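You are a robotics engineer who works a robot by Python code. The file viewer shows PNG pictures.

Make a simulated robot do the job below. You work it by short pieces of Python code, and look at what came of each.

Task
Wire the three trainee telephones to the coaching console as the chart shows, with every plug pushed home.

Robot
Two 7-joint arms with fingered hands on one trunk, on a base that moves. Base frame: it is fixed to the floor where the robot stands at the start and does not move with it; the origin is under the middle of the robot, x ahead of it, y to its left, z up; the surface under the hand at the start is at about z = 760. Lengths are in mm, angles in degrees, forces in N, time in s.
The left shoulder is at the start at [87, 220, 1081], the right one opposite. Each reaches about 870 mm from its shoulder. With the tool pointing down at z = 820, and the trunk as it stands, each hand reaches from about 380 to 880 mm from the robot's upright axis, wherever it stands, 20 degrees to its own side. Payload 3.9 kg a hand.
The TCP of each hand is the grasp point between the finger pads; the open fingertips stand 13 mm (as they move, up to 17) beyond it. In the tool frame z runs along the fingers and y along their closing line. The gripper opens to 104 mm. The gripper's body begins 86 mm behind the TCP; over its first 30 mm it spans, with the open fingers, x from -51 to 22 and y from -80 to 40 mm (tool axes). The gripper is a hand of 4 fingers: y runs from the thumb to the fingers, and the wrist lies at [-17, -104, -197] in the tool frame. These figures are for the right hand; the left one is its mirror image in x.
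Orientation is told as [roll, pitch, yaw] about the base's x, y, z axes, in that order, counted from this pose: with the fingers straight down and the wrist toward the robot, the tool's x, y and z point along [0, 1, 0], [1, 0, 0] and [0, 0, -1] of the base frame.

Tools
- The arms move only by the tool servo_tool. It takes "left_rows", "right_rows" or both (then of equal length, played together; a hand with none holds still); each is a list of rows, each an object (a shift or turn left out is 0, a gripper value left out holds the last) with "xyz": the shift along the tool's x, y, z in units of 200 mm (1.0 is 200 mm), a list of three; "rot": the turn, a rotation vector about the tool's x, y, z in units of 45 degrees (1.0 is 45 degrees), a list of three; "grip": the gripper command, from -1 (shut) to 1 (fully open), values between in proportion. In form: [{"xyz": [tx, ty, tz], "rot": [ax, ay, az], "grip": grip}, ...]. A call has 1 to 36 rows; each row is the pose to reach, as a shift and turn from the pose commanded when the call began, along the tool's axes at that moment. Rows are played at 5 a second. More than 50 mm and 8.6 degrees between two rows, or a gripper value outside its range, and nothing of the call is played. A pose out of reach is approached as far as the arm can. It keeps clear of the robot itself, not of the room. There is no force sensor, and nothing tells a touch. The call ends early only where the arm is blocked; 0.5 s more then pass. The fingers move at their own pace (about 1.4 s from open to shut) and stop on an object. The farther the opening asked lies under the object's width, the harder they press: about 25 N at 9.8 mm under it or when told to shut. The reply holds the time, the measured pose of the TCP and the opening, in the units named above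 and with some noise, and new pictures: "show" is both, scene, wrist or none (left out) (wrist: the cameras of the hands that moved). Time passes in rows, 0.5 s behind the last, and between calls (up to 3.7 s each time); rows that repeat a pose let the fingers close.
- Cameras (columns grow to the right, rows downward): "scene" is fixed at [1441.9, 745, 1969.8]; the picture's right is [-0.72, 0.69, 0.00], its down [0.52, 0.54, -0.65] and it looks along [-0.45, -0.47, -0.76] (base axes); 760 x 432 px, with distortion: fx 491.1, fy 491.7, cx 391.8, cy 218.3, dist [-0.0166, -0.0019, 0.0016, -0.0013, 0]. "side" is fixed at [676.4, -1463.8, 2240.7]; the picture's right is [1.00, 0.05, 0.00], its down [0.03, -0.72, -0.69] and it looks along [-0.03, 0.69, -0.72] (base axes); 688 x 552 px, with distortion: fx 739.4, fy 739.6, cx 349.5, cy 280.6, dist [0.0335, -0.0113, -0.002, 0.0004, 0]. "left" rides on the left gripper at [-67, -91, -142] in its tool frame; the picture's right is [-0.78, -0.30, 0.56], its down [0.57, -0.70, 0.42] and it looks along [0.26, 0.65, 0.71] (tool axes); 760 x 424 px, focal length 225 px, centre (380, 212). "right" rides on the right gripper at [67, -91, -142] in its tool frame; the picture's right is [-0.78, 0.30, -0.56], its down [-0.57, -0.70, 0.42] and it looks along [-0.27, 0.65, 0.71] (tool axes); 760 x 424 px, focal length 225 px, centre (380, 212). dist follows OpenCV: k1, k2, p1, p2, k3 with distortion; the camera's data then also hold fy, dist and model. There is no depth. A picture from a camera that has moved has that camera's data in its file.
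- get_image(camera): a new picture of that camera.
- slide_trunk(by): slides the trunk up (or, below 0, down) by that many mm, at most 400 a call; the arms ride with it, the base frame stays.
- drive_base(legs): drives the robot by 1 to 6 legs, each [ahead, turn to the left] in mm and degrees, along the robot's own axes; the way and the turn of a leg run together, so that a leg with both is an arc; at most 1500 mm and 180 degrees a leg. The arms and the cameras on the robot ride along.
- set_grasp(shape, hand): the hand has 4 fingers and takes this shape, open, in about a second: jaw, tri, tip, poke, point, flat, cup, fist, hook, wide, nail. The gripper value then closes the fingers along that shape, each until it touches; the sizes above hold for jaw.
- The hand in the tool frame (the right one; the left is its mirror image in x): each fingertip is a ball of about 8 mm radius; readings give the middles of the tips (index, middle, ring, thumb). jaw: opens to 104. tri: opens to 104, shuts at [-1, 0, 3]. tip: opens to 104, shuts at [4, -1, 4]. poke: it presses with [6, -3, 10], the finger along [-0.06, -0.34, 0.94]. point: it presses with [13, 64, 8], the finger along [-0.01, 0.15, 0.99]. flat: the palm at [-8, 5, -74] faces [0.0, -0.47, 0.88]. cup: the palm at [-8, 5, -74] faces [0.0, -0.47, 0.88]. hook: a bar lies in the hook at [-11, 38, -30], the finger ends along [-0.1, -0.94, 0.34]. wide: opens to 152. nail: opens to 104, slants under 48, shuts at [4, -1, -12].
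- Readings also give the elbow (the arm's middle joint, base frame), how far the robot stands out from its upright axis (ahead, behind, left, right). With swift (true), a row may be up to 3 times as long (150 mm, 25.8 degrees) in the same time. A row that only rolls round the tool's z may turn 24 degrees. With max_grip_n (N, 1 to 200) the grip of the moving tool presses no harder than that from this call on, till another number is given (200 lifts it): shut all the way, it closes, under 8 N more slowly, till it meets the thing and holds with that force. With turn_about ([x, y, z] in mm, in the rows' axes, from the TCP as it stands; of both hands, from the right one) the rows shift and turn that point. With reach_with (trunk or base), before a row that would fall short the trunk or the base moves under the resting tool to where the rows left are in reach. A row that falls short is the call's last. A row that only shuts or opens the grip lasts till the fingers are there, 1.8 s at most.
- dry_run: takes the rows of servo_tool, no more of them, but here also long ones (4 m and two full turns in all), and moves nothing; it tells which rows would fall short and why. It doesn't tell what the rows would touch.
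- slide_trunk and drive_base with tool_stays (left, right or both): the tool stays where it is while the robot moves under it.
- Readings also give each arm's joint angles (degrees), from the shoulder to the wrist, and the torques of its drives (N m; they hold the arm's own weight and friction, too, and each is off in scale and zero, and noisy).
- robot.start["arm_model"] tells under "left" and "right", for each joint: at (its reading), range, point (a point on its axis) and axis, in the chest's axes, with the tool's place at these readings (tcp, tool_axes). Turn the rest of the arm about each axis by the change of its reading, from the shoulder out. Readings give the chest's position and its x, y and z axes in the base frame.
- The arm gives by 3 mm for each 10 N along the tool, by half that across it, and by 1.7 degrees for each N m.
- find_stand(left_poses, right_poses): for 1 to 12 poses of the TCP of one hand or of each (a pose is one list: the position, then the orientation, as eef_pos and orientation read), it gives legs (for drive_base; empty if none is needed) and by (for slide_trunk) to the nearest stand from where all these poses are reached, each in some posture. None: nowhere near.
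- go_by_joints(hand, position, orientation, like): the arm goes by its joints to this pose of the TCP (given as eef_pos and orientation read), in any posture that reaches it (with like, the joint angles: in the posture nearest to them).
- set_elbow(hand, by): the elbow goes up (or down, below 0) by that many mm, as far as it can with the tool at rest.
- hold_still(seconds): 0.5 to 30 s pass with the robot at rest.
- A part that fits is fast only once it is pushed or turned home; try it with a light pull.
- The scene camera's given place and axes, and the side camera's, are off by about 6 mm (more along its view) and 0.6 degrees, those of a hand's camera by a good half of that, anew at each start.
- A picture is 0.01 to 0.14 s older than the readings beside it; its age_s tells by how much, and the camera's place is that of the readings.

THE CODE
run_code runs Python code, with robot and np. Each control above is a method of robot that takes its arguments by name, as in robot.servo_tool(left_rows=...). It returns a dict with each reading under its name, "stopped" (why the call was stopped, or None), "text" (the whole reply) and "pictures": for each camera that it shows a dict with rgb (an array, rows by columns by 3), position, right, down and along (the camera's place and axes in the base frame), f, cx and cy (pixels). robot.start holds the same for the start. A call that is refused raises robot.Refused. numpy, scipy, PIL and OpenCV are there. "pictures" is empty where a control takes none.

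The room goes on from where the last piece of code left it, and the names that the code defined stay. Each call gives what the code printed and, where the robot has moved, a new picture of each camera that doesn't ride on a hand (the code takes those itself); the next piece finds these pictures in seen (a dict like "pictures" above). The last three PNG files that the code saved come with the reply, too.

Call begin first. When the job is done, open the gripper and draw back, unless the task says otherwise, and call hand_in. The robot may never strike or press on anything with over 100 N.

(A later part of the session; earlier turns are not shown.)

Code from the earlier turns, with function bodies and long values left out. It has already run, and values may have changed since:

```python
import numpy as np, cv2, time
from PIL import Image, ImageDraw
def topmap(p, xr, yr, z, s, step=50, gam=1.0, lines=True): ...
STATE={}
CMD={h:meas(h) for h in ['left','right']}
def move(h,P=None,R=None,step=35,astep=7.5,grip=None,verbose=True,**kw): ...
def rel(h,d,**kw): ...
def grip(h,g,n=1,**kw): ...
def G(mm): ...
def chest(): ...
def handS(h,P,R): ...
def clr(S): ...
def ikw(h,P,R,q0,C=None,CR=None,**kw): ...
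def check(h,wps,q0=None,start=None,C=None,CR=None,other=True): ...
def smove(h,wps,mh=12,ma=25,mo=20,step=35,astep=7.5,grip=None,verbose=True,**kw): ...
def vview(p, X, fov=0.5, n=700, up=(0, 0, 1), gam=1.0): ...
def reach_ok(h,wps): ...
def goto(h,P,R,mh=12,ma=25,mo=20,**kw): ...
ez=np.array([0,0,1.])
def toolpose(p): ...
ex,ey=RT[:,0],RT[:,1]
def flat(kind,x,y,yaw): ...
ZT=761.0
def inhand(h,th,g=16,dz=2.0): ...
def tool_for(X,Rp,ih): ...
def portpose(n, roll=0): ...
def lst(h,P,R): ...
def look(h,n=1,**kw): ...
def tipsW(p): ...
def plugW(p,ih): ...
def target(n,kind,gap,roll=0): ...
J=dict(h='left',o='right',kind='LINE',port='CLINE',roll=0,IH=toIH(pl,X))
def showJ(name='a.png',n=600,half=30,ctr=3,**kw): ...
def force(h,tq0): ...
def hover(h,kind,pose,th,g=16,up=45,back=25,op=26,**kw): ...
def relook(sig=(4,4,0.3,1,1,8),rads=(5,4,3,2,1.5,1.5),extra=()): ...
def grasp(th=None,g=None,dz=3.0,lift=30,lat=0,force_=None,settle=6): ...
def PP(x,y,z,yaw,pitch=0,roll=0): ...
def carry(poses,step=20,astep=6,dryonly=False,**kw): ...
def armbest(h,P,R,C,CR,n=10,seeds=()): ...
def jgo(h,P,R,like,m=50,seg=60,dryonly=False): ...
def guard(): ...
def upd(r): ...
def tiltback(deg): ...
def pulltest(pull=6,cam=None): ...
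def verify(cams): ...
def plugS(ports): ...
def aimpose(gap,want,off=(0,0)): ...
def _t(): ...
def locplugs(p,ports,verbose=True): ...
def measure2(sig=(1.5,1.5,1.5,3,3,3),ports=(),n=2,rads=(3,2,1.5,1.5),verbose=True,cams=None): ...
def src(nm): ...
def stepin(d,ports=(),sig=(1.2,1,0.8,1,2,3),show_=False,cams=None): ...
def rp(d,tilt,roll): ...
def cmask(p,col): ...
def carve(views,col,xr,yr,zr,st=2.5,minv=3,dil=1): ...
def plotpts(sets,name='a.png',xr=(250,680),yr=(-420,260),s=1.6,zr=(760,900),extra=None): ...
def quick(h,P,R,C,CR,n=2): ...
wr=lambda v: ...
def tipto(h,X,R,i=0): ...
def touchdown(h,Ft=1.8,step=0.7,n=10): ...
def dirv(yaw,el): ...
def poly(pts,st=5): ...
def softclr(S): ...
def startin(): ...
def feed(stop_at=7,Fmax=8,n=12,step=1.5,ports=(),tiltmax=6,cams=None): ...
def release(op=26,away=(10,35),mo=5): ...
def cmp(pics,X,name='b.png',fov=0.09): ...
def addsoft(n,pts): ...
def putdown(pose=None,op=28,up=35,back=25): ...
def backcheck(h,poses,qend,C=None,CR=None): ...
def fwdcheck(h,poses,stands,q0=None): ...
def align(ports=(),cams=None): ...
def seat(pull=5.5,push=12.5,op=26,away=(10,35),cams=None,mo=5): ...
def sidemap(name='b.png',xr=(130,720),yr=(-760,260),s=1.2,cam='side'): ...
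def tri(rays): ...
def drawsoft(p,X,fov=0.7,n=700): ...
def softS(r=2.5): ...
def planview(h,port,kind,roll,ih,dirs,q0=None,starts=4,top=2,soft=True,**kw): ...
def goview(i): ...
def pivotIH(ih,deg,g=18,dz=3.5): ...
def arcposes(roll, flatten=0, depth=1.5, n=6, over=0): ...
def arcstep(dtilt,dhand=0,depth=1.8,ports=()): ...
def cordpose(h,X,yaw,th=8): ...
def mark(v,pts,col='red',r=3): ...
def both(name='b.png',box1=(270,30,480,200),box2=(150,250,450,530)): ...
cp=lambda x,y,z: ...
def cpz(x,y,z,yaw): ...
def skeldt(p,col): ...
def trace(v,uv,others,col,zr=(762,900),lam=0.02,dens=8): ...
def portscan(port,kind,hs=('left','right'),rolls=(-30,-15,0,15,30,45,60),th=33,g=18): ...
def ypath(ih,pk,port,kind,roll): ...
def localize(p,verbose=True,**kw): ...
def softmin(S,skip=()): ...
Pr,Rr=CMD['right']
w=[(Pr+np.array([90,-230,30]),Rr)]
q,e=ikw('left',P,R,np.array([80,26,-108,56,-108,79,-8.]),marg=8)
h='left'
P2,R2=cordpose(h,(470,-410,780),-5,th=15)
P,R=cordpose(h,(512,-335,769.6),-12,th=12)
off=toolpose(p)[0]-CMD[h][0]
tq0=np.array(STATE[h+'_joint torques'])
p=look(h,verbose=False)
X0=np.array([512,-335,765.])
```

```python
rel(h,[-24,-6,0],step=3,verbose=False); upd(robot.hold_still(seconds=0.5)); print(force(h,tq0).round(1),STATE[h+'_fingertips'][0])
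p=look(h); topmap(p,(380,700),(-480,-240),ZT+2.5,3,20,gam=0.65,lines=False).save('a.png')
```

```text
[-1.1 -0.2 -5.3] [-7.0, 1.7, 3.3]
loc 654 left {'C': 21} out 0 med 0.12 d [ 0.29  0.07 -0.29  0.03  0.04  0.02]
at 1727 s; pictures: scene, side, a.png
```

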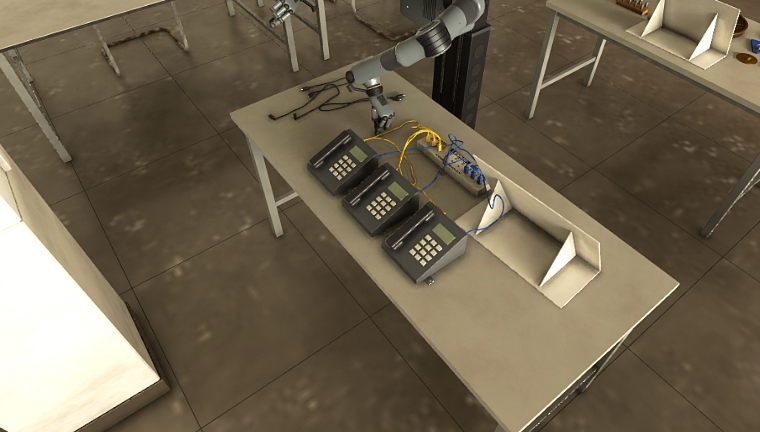

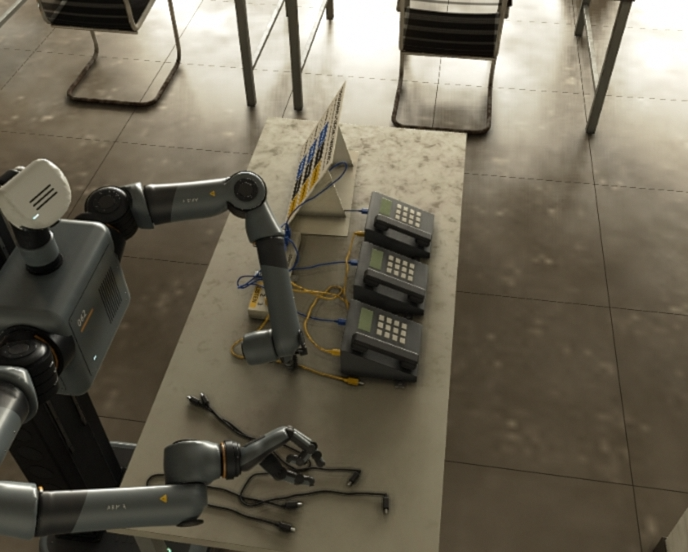

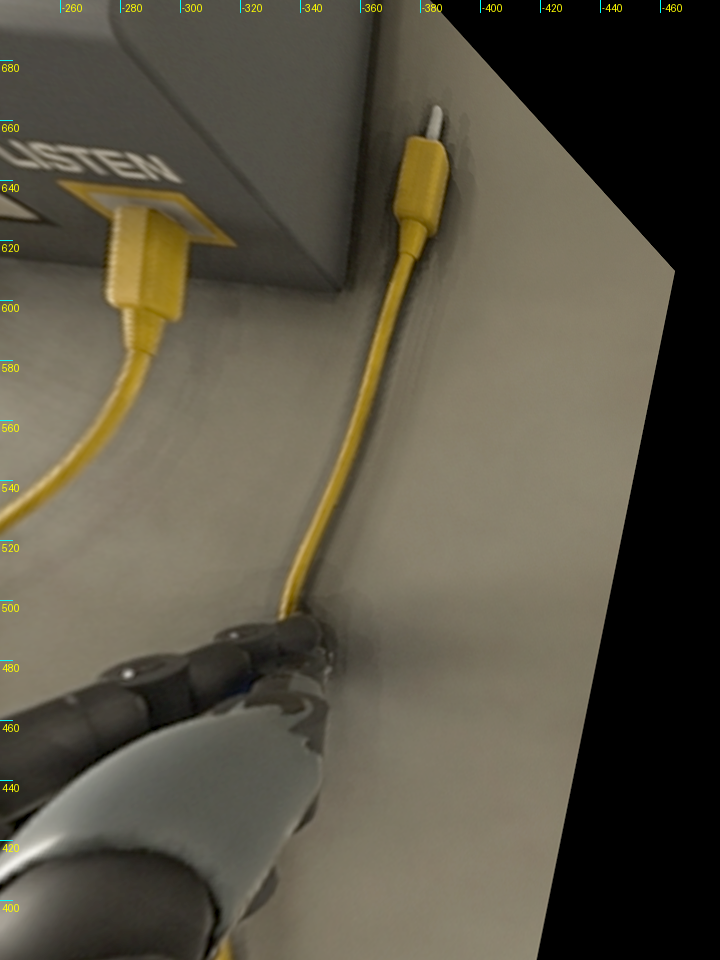

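```python
rel(h,[0,0,12],step=4,verbose=False); rel(h,[0,-20,60],step=15,verbose=False); grip(h,G(6),2)
for yaw in (70,85,100):
    P,R=cordpose(h,(580,-352,770),yaw,th=15); S=handS(h,P,R); w=[(P+ez*90+np.array([-30,-50,0]),R),(P+ez*60,R),(P,R),(P+np.array([-20,-80,0]),R)]
    print(yaw,clr(S[np.r_[1:8,9:39]]),softmin(S,('Y2',)),check(h,w),reach_ok(h,w))
```

```text
70 (-0.1, 8, 'phC') (29, 'Y3', 2) {'hand': (-0.1, 10, 'phC'), 'arm': (71.3, 9, 'hsC'), 'marg': 2, 'ikerr': np.float64(1.6), 'other': 190, 'self': 162, 'q': array([  76.,    1., -125.,    4.,  -45.,  106.,   22.])} True
85 (-6.3, 8, 'phC') (34, 'Y3', 1) {'hand': (-6.3, 10, 'phC'), 'arm': (58.9, 9, 'hsC'), 'marg': 2, 'ikerr': np.float64(6.0), 'other': 194, 'self': 174, 'q': array([  80.,    6., -145.,   14.,  -15.,  100.,   34.])} False
100 (-13.9, 11, 'phC') (38, 'Y3', 1) {'hand': (-13.9, 13, 'phC'), 'arm': (51.8, 9, 'hsC'), 'marg': 2, 'ikerr': np.float64(4.0), 'other': 197, 'self': 179, 'q': array([  78.,    8., -145.,   14.,   -8.,   97.,   45.])} False
at 1733 s; pictures: scene, side
```

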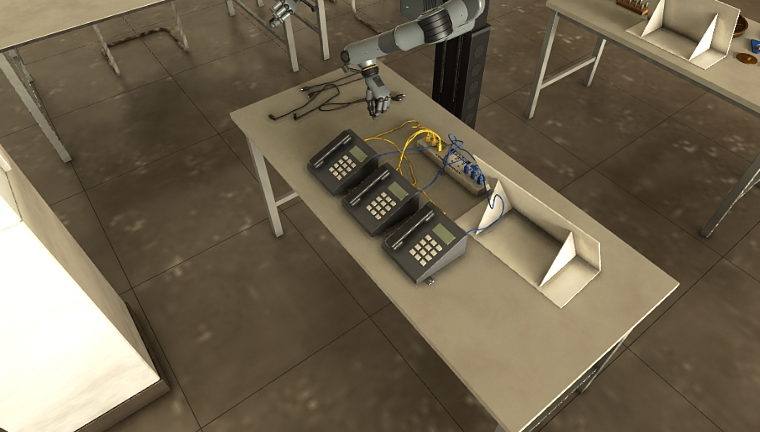

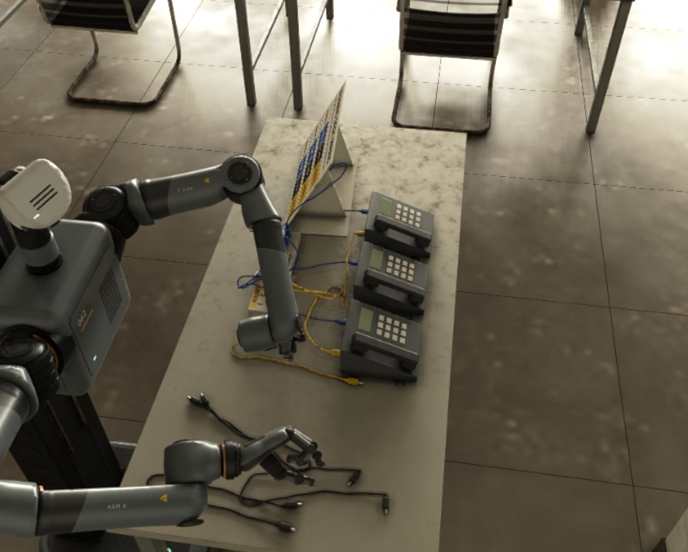

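```python
for yaw in (75,90,105,120):
    for th in (20,33):
        P,R=cordpose('right',(578,-351,770),yaw,th=th); S=handS('right',P,R); print(yaw,th,clr(S[np.r_[2:8,10:39]]),clr(S[[0,1,8,9]]+[0,0,20,0]),softmin(S,('Y2',)),quick('right',P,R,*chest()))
```

```text
75 20 (4.3, 0, 'phC') (0.4, 1, 'phC') (25, 'Y3', 10) 103
75 33 (6.6, 17, 'table') (1.7, 1, 'phC') (29, 'Y3', 10) 95
90 20 (-2.7, 0, 'phC') (-4.6, 1, 'phC') (31, 'Y3', 10) 153
90 33 (-0.1, 0, 'phC') (-3.8, 1, 'phC') (34, 'Y3', 10) 134
105 20 (-9.9, 0, 'phC') (-5.3, 1, 'phC') (36, 'Y3', 10) 154
105 33 (-7.4, 0, 'phC') (-5.8, 1, 'phC') (38, 'Y3', 9) 144
120 20 (-16.9, 1, 'phC') (-3.5, 1, 'phC') (38, 'Y3', 0) 151
120 33 (-13.2, 1, 'phC') (-4.2, 1, 'phC') (38, 'Y3', 0) 143
at 1733 s; pictures: none, as the robot has not moved
```

```python
Pl,Rl=CMD['left']; smove('left',[(Pl+np.array([20,60,120]),Rl),(Pl+np.array([40,240,170]),Rl)],verbose=False)
h='right'; P,R=cordpose(h,(640,-381,781.5),81,th=28); S=handS(h,P,R); print(clr(S[np.r_[2:8,10:39]]),clr(S[[0,1,8,9]]+[0,0,20,0]))
b=armbest(h,P,R,*chest(),6,seeds=[(66,57,-81,77,125,-40,-5)]); print(b); lst(h,P,R)
```

```text
(19.0, 6, 'phC') (16.6, 2, 'phC')
(148, 148, [63, 17, -85, 74, 26, -54, 122])
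    41 148.3 184 [ 67.  18. -90.  75.  29. -52. 127.]
    29 148.8 191 [  73.   17.  -82.   60. -135.   48.  -74.]
at 1735 s; pictures: scene, side
```

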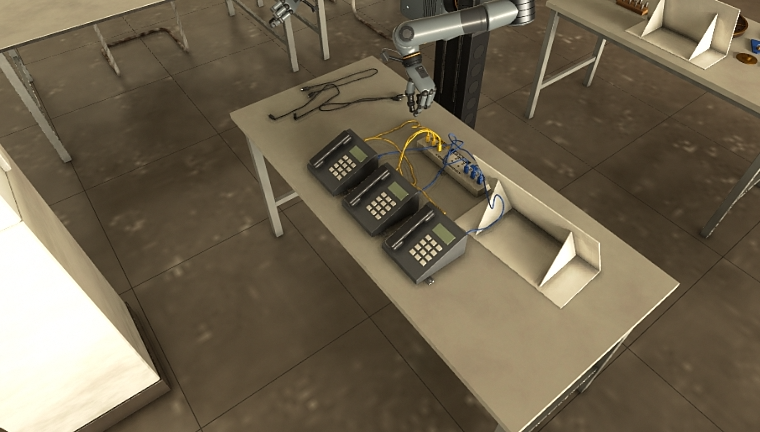

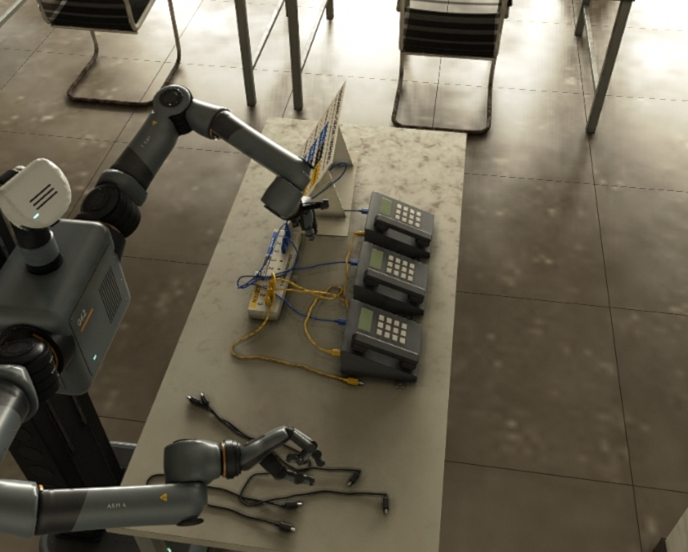

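```python
P0=P+np.array([0,-70,170]); q,e=ikw(h,P0,R,np.array([67,18,-90,75,29,-52,127.]),marg=8); print(q,e)
jgo(h,P0,R,q); grip(h,-1,2,max_grip_n=8)
smove(h,[(P+np.array([0,-18,35]),R)],verbose=False)
J.clear(); J.update(h=h,o='left',kind='LISTEN',pose=flat('LISTEN',652,-383,-9)); relook(); print(STATE[h+'_fingertips'])
```

```text
[ 77.35  39.59 -79.69 100.19  45.25 -63.72 117.85] 0.05077532056295338
jgo [[96, 105, -115, 117, -64, -15, 109], [77, 40, -80, 100, 45, -64, 118]] 121
   now [ 75.2  38.9 -76.7 100.3  44.3 -66.  116.2]
loc 655 right {'tC': 2, 'kC': 11} out 3 med 0.19 d [-0.18 -0.53  1.63 -0.05  0.05  0.04]
fit LISTEN [(655, 69, 91)] dx [-4.65 -1.32  0.12 -1.33 -0.19 -3.34] sd [0.27 0.09 0.3  0.9  0.94 0.36] {}
plug [ 647.07 -384.27  767.22] [ -1.33  -0.23 -12.34] q [ 66.9  22.9 -85.4  82.   30.2 -56.8 123. ]
[[7.1, 1.9, 4.9], [-12.0, -3.6, -49.1], [-30.0, -6.5, -57.1], [-2.1, -4.8, 3.8]]
at 1742 s; pictures: scene, side, a.png
```

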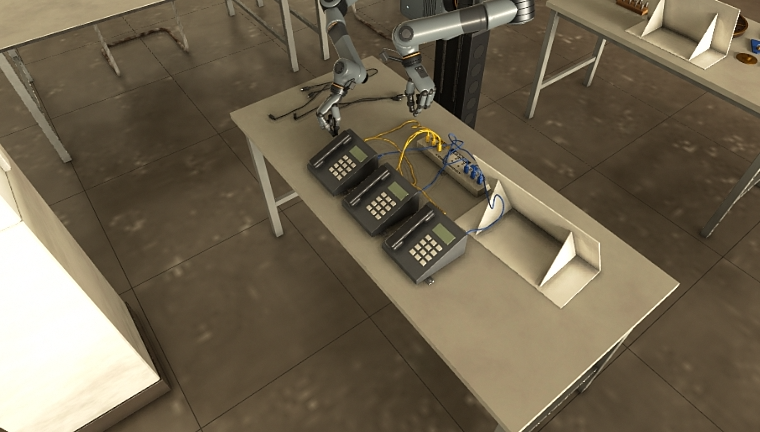

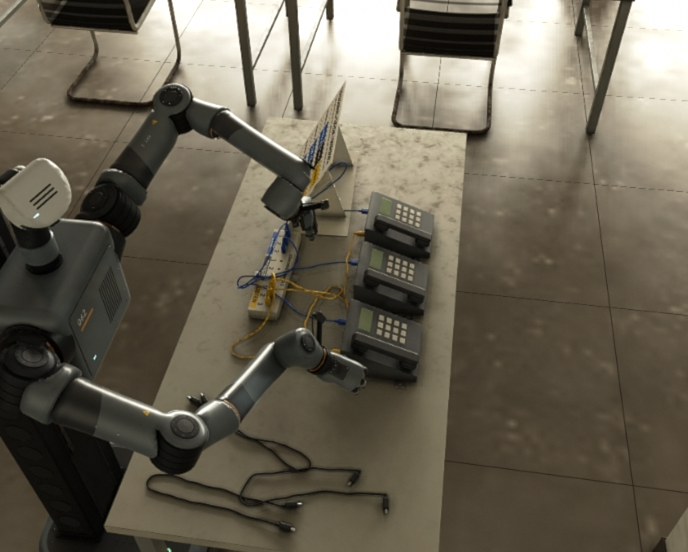

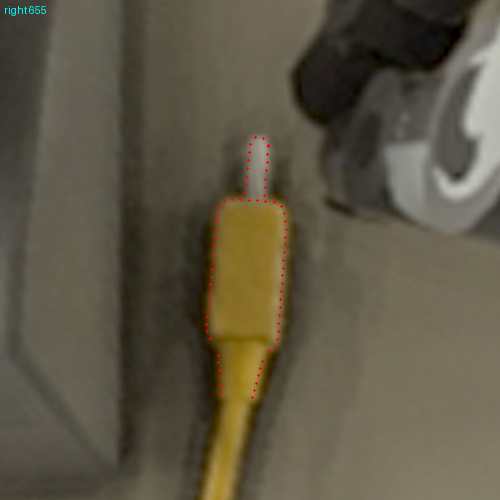

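```python
tips=np.array(STATE[h+'_fingertips'])[[0,3]]@R.T; i=[0,3][int(tips[:,2].argmin())]; print(tips,i)
Xc=J['pose'][0]-J['pose'][1][:,0]*14+ey*1.5; Xc[2]=773.1+8+3
Pt,_=tipto(h,Xc,R,i); smove(h,[(Pt+ez*10,R)],mh=3,step=10,verbose=False); p=look(h,verbose=False); off=toolpose(p)[0]-CMD[h][0]; move(h,Pt-off,R,step=3,verbose=False)
tq0=touchdown(h,Ft=1.8)
rel(h,[-6,-16,0],step=2.5,verbose=False); upd(robot.hold_still(seconds=0.5)); print(force(h,tq0).round(1))
p=look(h); topmap(p,(540,720),(-480,-320),ZT+6,4,20,gam=0.65,lines=False).save('a.png')
```

```text
[[ 5.11  7.09 -1.26]
 [-4.81  2.03 -3.82]] 3
  F [ 0.2 -0.1 -0.3] tip z [np.float64(785.6), np.float64(784.9)]
  F [ 0.2  0.2 -0.3] tip z [np.float64(784.9), np.float64(784.2)]
  F [ 0.1 -0.1 -0.2] tip z [np.float64(785.1), np.float64(784.3)]
  F [ 0.1 -0.1 -2. ] tip z [np.float64(784.6), np.float64(783.3)]
[ 0.4  0.3 -0. ]
loc 657 right {'C': 9, 'tC': 1, 'kC': 8} out 4 med 0.26 d [ 0.31  0.62  0.2   0.   -0.05 -0.08]
at 1753 s; pictures: scene, side, a.png
```

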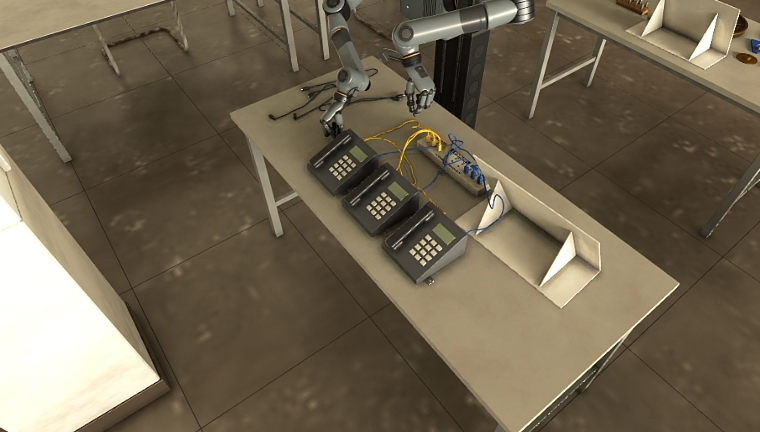

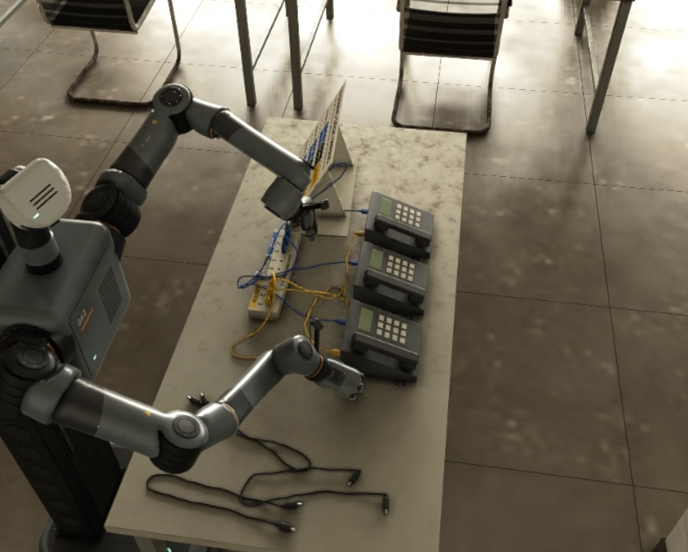

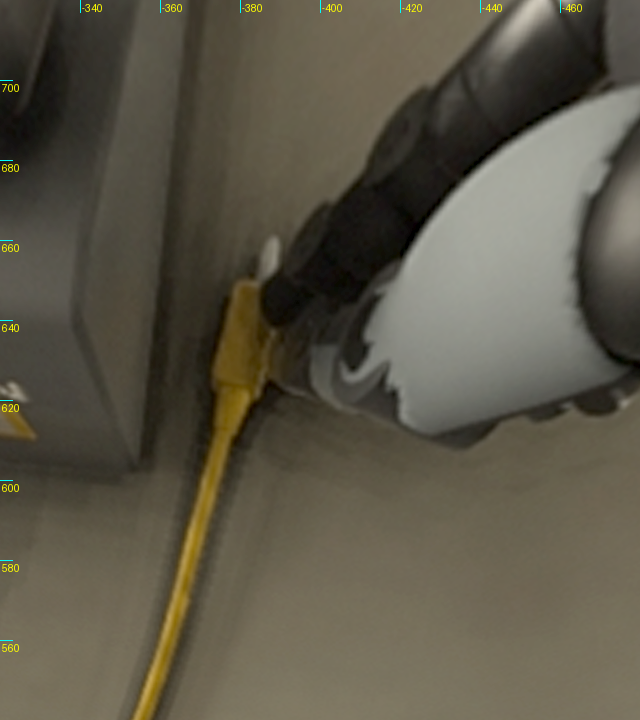

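```python
rel(h,[-10,-10,25],step=8,verbose=False)
for yaw in (45,55,65):
    for th in (15,25):
        P,R=cordpose(h,(584,-354,771.5),yaw,th=th); S=handS(h,P,R); print(yaw,th,clr(S[np.r_[2:8,10:39]]),clr(S[[0,1,8,9]]+[0,0,10,0]),softmin(S,('Y2',)),check(h,[(P+ez*40,R),(P,R),(P+np.array([-10,-90,0]),R)])['marg'],(np.array(STATE[h+'_fingertips'])[[0,3]]@R.T+P).round(1).tolist())
```

```text
45 15 (8.0, 7, 'bCLISTEN') (7.0, 0, 'phC') (10, 'Y3', 11) 15 [[587.7, -355.0, 771.0], [575.7, -350.0, 770.7]]
45 25 (12.1, 7, 'bCLISTEN') (6.9, 0, 'phC') (14, 'Y3', 11) 17 [[587.7, -354.9, 771.4], [575.8, -349.8, 770.1]]
55 15 (12.7, 7, 'bCLISTEN') (4.5, 0, 'phC') (14, 'Y3', 11) 21 [[587.8, -354.3, 771.0], [575.1, -351.5, 770.7]]
55 25 (13.3, 0, 'table') (4.5, 0, 'phC') (19, 'Y3', 11) 24 [[587.8, -354.3, 771.4], [575.2, -351.3, 770.1]]
65 15 (9.7, 0, 'phC') (2.0, 0, 'phC') (19, 'Y3', 11) 26 [[587.8, -353.7, 771.0], [574.8, -353.1, 770.7]]
65 25 (11.8, 0, 'phC') (2.0, 0, 'phC') (24, 'Y3', 10) 30 [[587.8, -353.6, 771.4], [574.9, -352.9, 770.1]]
at 1756 s; pictures: scene, side
```

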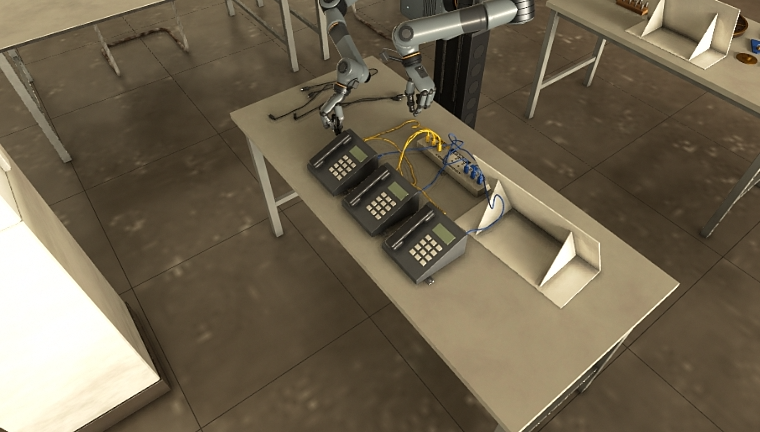

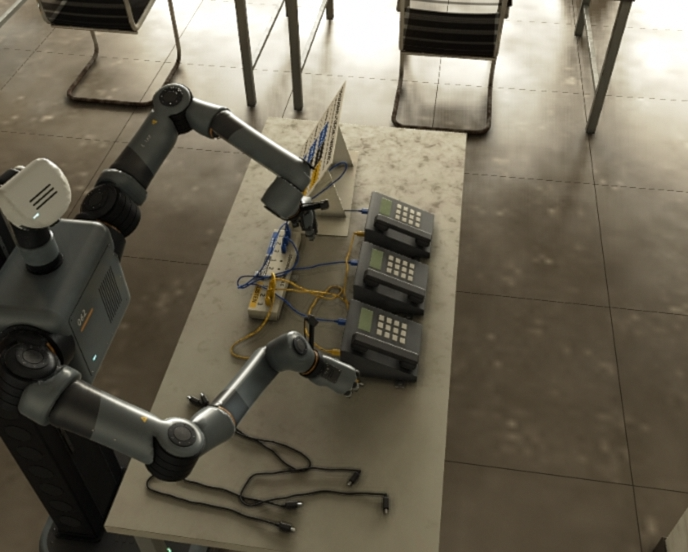

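```python
P,R=cordpose(h,(583,-353,773.5),52,th=15)
smove(h,[(P+np.array([-5,-25,45]),R),(P+ez*25,R),(P+ez*8,R)],mh=2,step=12,astep=5,verbose=False); p=look(h,verbose=False); off=toolpose(p)[0]-CMD[h][0]; move(h,P-off,R,step=3,verbose=False)
tq0=touchdown(h,Ft=0.9,step=0.6)
rel(h,[0,-45,0],step=3,verbose=False); upd(robot.hold_still(seconds=0.5)); print(force(h,tq0).round(1))
p=look(h); topmap(p,(500,720),(-480,-300),ZT+6,3.5,20,gam=0.65,lines=False).save('a.png')
```

```text
F [-0.4  0.4  0.4] tip z [np.float64(772.1), np.float64(769.8)]
  F [-0.1  0.2  0.1] tip z [np.float64(771.7), np.float64(769.8)]
  F [ 0.1  0.1 -0.7] tip z [np.float64(771.3), np.float64(769.2)]
  F [-0.1  0.2 -0.5] tip z [np.float64(771.3), np.float64(769.2)]
  F [ 0.2  0.5 -2.5] tip z [np.float64(771.2), np.float64(769.1)]
[ 0.2 -1.3 -1.6]
loc 659 right {'C': 13, 'kC': 3} out 2 med 0.28 d [0.42 0.37 1.1  0.05 0.07 0.09]
at 1772 s; pictures: scene, side, a.png
```

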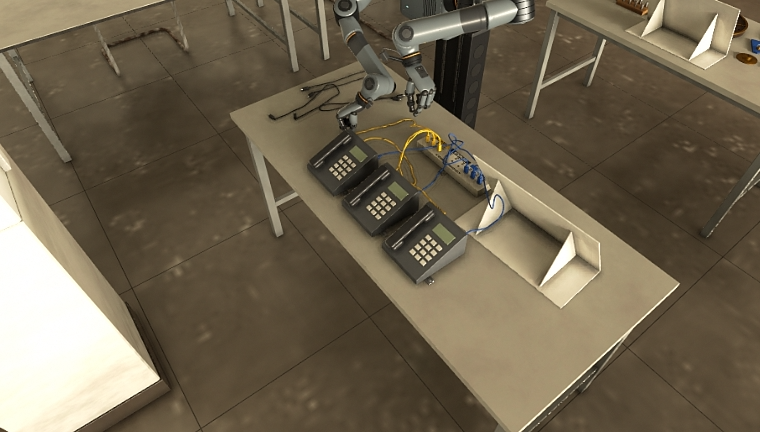

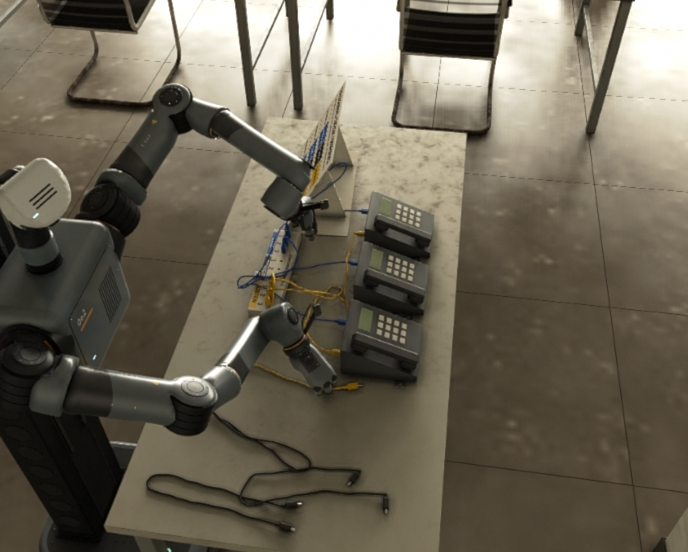

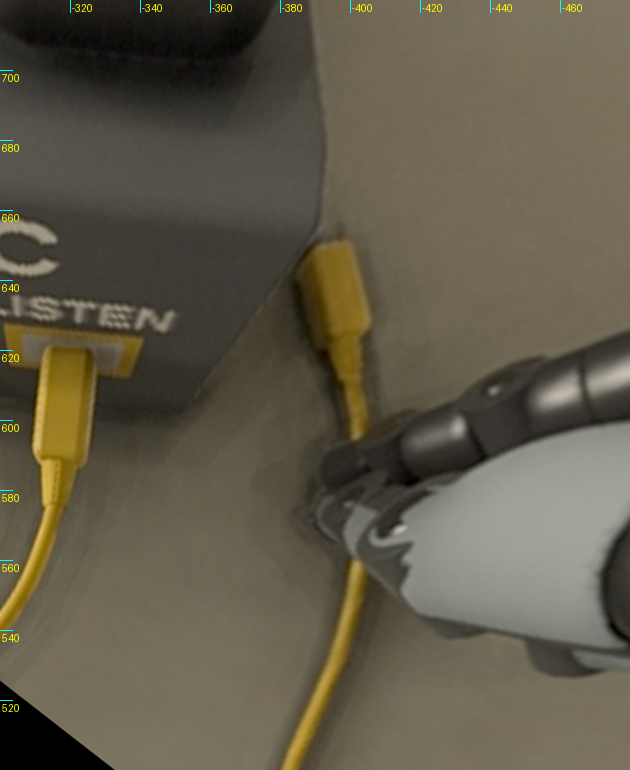

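```python
rel(h,[0,-50,0],step=3,verbose=False); print(force(h,tq0).round(1))
rel(h,[0,4,8],step=3,verbose=False); rel(h,[0,-50,70],step=15,verbose=False)
p=look(h); topmap(p,(480,720),(-540,-320),ZT+6,3.2,20,gam=0.65,lines=False).save('a.png')
```

```text
[-0.5 -1.7 -0.8]
loc 660 right no features
at 1781 s; pictures: scene, side, a.png
```

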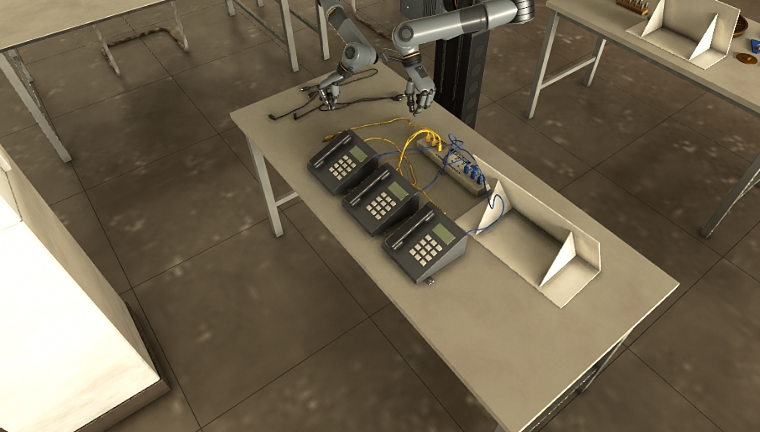

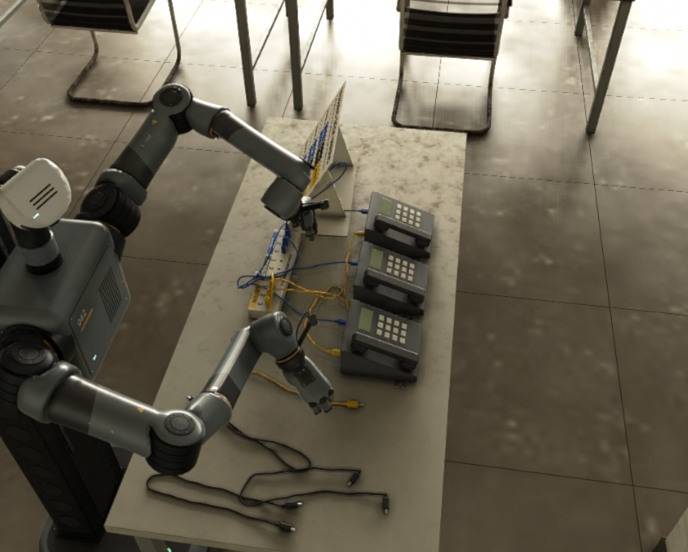

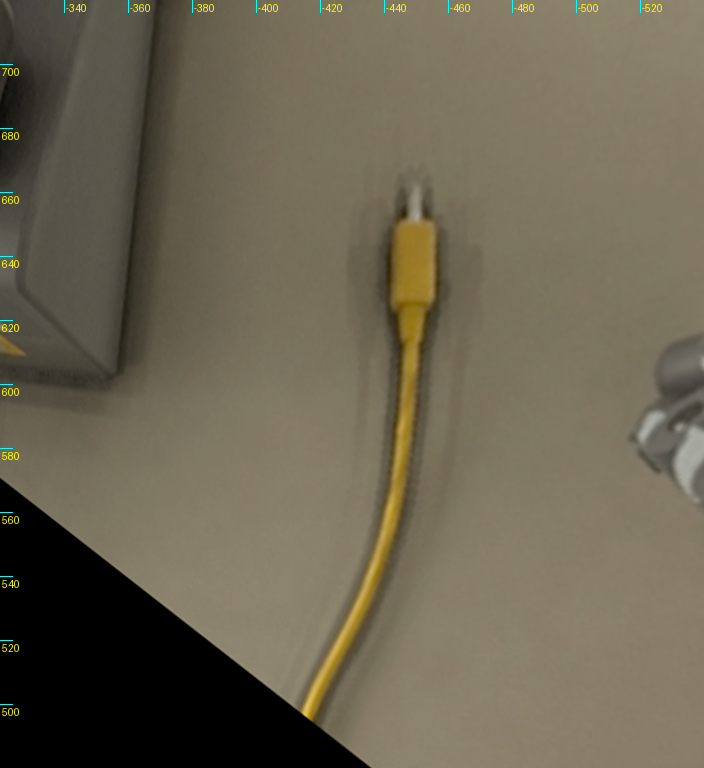

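```python
Pr,Rr=CMD['right']; w=[(Pr+np.array([0,-80,100]),Rr),(Pr+np.array([20,-300,190]),Rr)]; print(check('right',w)); smove('right',w,verbose=False); grip('right',G(22),1)
P,R=tool_for(*PP(600,-420,930,-2),inhand('left',26,18,3.5)); goto('left',P,R,verbose=False)
hover('left','LISTEN',flat('LISTEN',650,-449.5,-2),26,18)
```

```text
{'hand': (93.2, 0, 'table'), 'arm': (244.5, 9, 'hsC'), 'marg': 20, 'ikerr': np.float64(0.0), 'other': 180, 'self': 219, 'q': array([ 75.,  81., -71., 117.,  60., -80., 111.])}
loc 661 left {'kC': 8} out 2 med 0.20 d [-0.15 -1.53  0.1  -0.    0.02 -0.05]
fit LISTEN [(661, 85, 98)] dx [-0.5  -0.56  0.09 -0.89  0.3  -0.04] sd [0.17 0.12 0.3  0.9  0.96 0.45] {}
plug [ 649.48 -450.05  767.08] [-0.89  0.3  -2.04] q [  88.6   21.5 -102.9   62.1 -103.8   90.7   -1. ]
at 1791 s; pictures: scene, side, a.png
```

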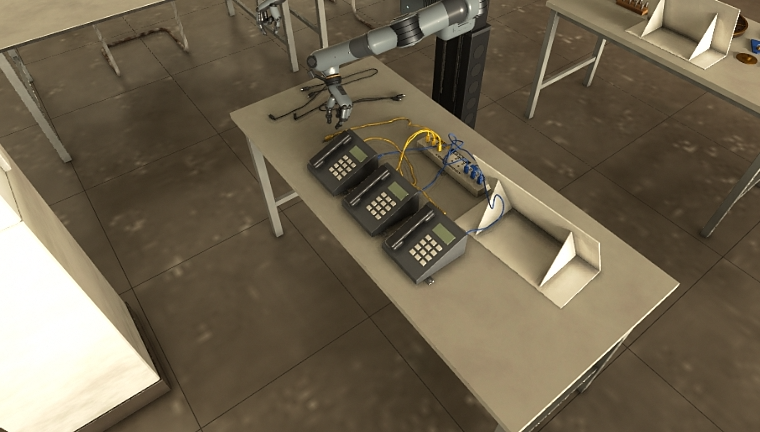

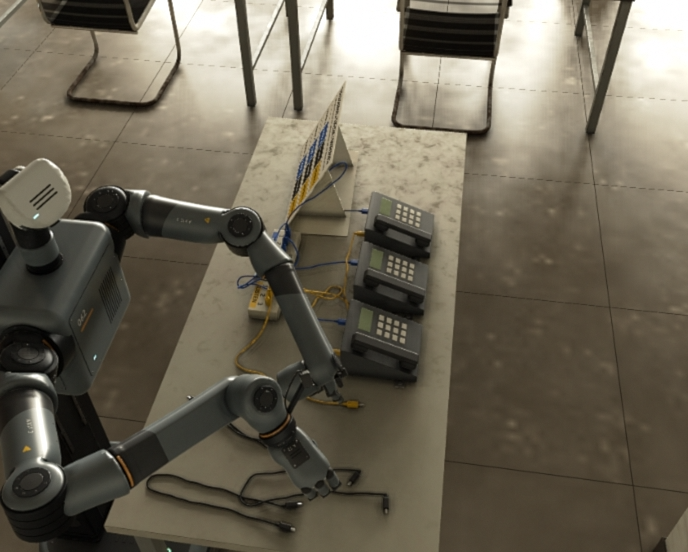

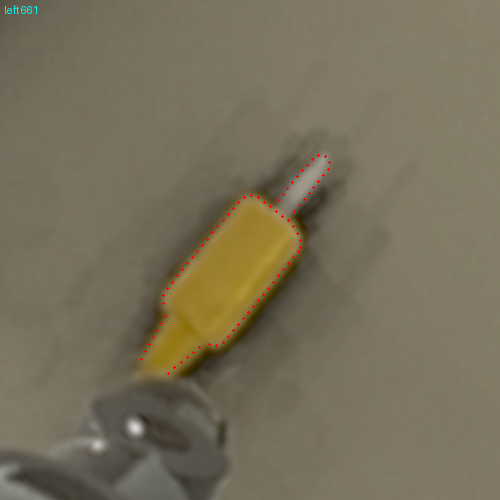

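```python
grasp(26,19,3.5,30,force_=15)
```

```text
down: off [ 0.71 -1.13  0.4 ] perr [2.   0.8  2.19] F [ 0.  -0.8 -4.3]
closed 8.1 [ -8.2  10.1   3.5   0.6 -10.7   1.8]
fit LISTEN [(663, 66, 88)] dx [ 1.11 -0.94 -0.11 -0.01  0.65 -3.74] sd [0.13 0.37 0.87 2.15 1.9  0.85] {}
held 8.8 [ -8.2  10.1   3.5  -0.1 -13.2   3. ] tips in plug [array([-19.2,  12.1,   4.2]), array([-18.6, -12.6,   3.5])] [-0.09  0.79 -5.8 ]
at 1804 s; pictures: scene, side, a.png
```

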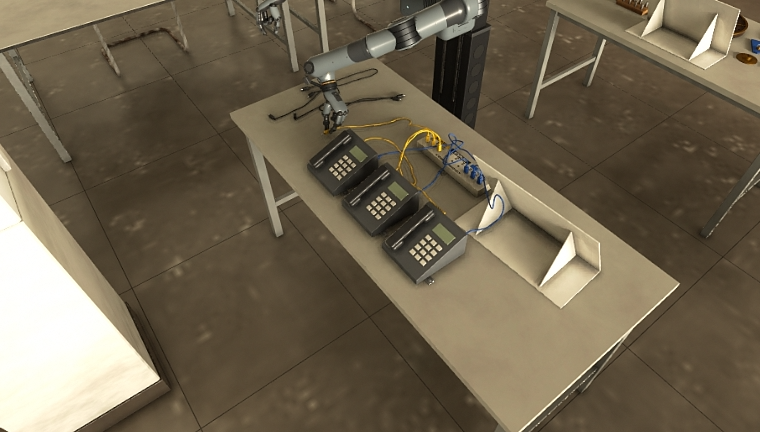

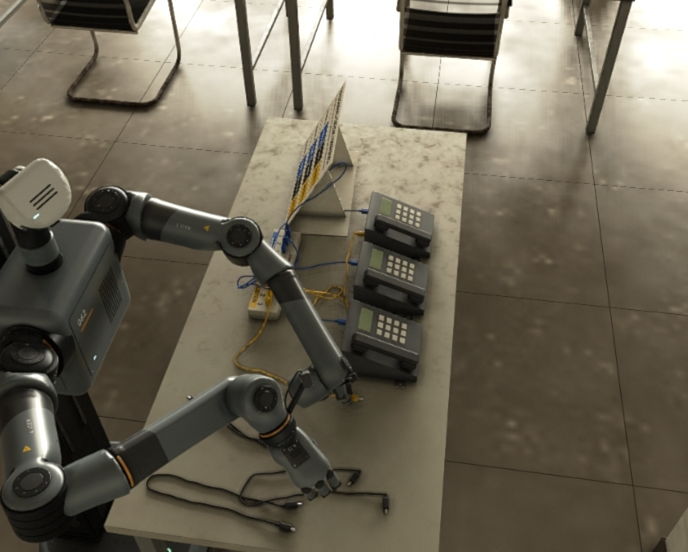

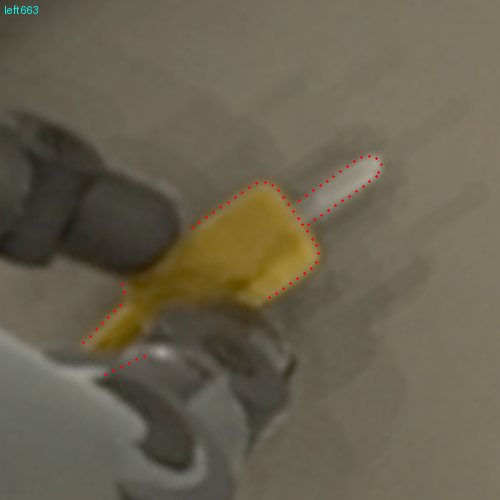

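```python
J.update(port='BLISTEN',roll=5)
path=[PP(620,-445,860,-3),PP(540,-360,915,10),PP(530,-220,940,25),PP(550,-60,935,20),PP(590,-90,900,-6,0,5)]
carry(path,dryonly=True)
for ps_ in path: print(softmin(handS('left',*tool_for(*ps_,J['IH'])),('Y2',)))
P,R=tool_for(*portpose('BLISTEN',5),J['IH']); print(softclr(handS('left',P,R)))
```

```text
{'hand': (46.3, 0, 'table'), 'arm': (198.0, 8, 'hsC'), 'marg': 11, 'ikerr': np.float64(0.3), 'other': 153, 'self': 203, 'q': array([  94.,   85., -111.,  104., -120.,   81.,  -18.])} True
(120, 'Y3', 2)
(120, 'Y3', 0)
(95, 'Y1', 0)
(94, 'Y3', 22)
(78, 'Y1', 8)
[('B1', 79, 12, [557, -209, 794]), ('B2', 60, 4, [582, -1, 798]), ('Y3', 23, 8, [582, -112, 782]), ('Y1', 0, 0, [604, -84, 796]), ('Y2', 105, 34, [402, -147, 878])]
at 1804 s; pictures: scene, side
```

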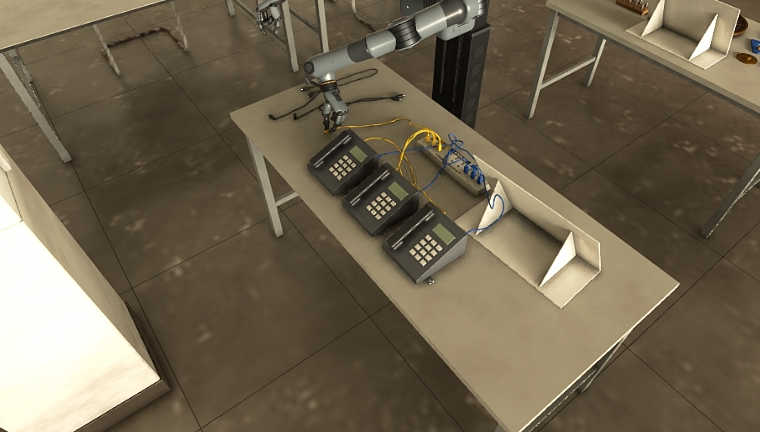

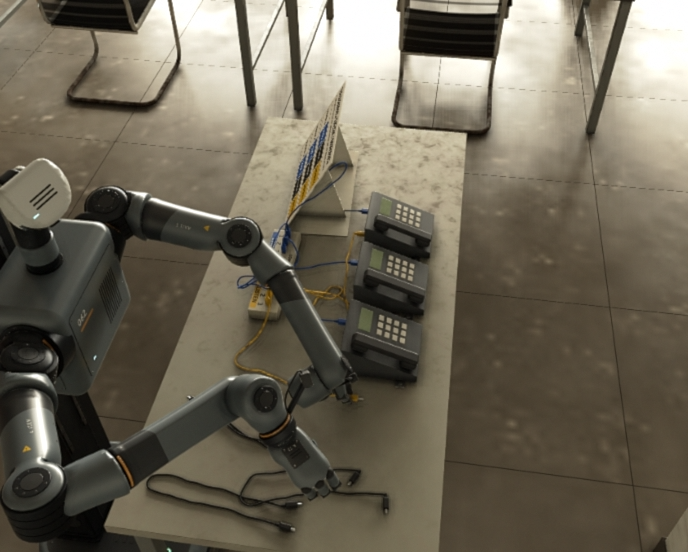

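```python
carry(path,verbose=False); p=look('left'); J['vs']=[p]; J['X']=plugW(p,J['IH']); showJ()
VW=planview('left','BLISTEN','LISTEN',5,J['IH'],[(-100,25),(-120,20),(-140,25),(180,20)],starts=4,top=2)
```

```text
loc 664 left {'tB': 1, 'kB': 12} out 3 med 0.04 d [ 0.71 -0.29 -0.72  0.02 -0.05  0.02]
holder q [  83.   70. -113.   91. -122.   73.  -10.] err 0.0 arm (122.1, 9, 'bLISTEN3') self 266
  0 (-100, 25) cost 5.28 pen 0.0 L 304 yaw -105 el 36 sep 27 [ 740. -290.  922.] [86, 4, -105, 42, 9, -8, 80] (1, (36.7, 'hsC'), 105, 178, 'soft', 159)
  1 (-100, 25) cost 5.33 pen 0.0 L 321 yaw -117 el 25 sep 38 [ 662. -290.  986.] [40, 0, -40, 66, -95, -1, 78] (1, (94.5, 'hsC'), 67, 201, 'soft', 133)
  2 (-120, 20) cost 5.40 pen 0.0 L 277 yaw -106 el 38 sep 24 [ 738. -268.  906.] [91, -8, -128, 24, 8, 2, 108] (1, (27.7, 'hsC'), 89, 160, 'soft', 150)
  3 (-120, 20) cost 5.93 pen 0.0 L 319 yaw -116 el 67 sep 5 [ 609. -310.  935.] [95, -5, -83, 52, 65, -86, 103] None
  4 (-140, 25) cost 5.75 pen 0.0 L 336 yaw -133 el 61 sep 11 [ 522. -328.  940.] [125, -3, -113, 66, 122, -71, 97] None
  5 (-140, 25) cost 5.91 pen 0.0 L 357 yaw -96 el 49 sep 15 [ 575. -386.  891.] [80, 8, -67, 57, 78, -87, 71] (1, (32.2, 'hsC'), 98, 188, 'soft', 97)
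  6 (180, 20) cost 5.92 pen 1.7 L 326 yaw -164 el 28 sep 50 [ 448. -262.  817.] [72, -8, -98, 83, 24, -97, 142] (1, (42.1, 'table'), 59, 118, 'soft', 25)
  7 (180, 20) cost 6.14 pen 0.0 L 334 yaw -127 el 31 sep 33 [ 636. -277.  992.] [103, 16, -119, 80, -26, -48, 125] (1, (102.2, 'hsC'), 44, 203, 'soft', 165)
at 1811 s; pictures: scene, side, a.png
```

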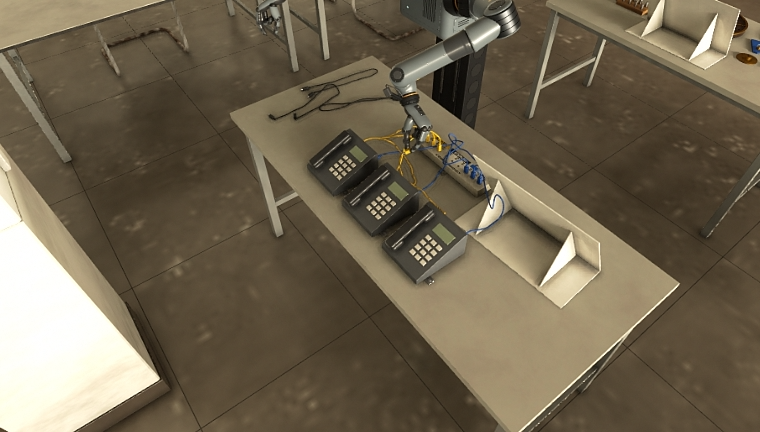

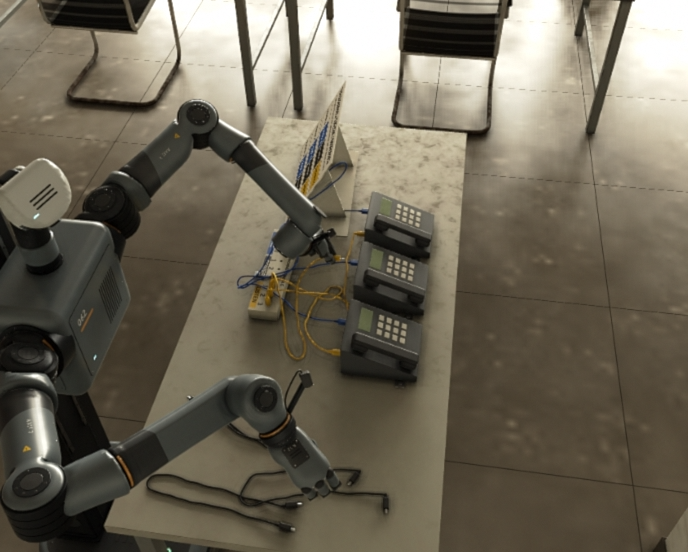

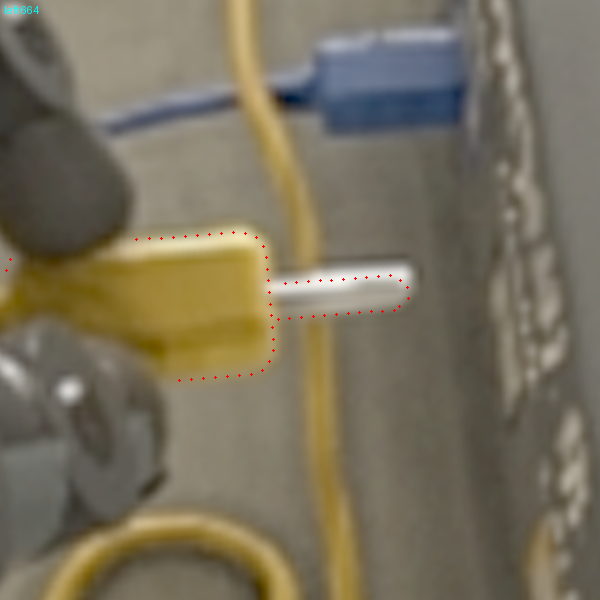

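```python
Xt,Rt=target('BLISTEN','LISTEN',9,5)
carry([(Xt+ez*50,Rt),(Xt+ez*14,Rt)],step=10,mh=5,verbose=False); goview(1)
measure2(sig=(2,2,2,6,8,6),rads=(5,4,3,2,1.5,1.5)); showJ(half=40)
```

```text
loc 665 left {'tB': 1, 'kB': 12} out 1 med 0.12 d [ 0.5  -0.5   0.21  0.02 -0.04 -0.02]
loc 666 right {'B': 17, 'C': 8} out 1 med 0.08 d [-0.1   0.38  0.18 -0.    0.   -0.  ]
fit LISTEN [(665, 66, 86), (666, 56, 93)] dx [ 0.1   0.33 -0.48  3.1   0.56  1.26] sd [0.08 0.11 0.11 1.92 0.39 0.4 ] {}
   TIP (in, y, z) [-7.87  2.71 13.21] ANG [3.15 0.26 1.41] thumb [-0.1, -13.2, 3.0]
at 1819 s; pictures: scene, side, a.png
```

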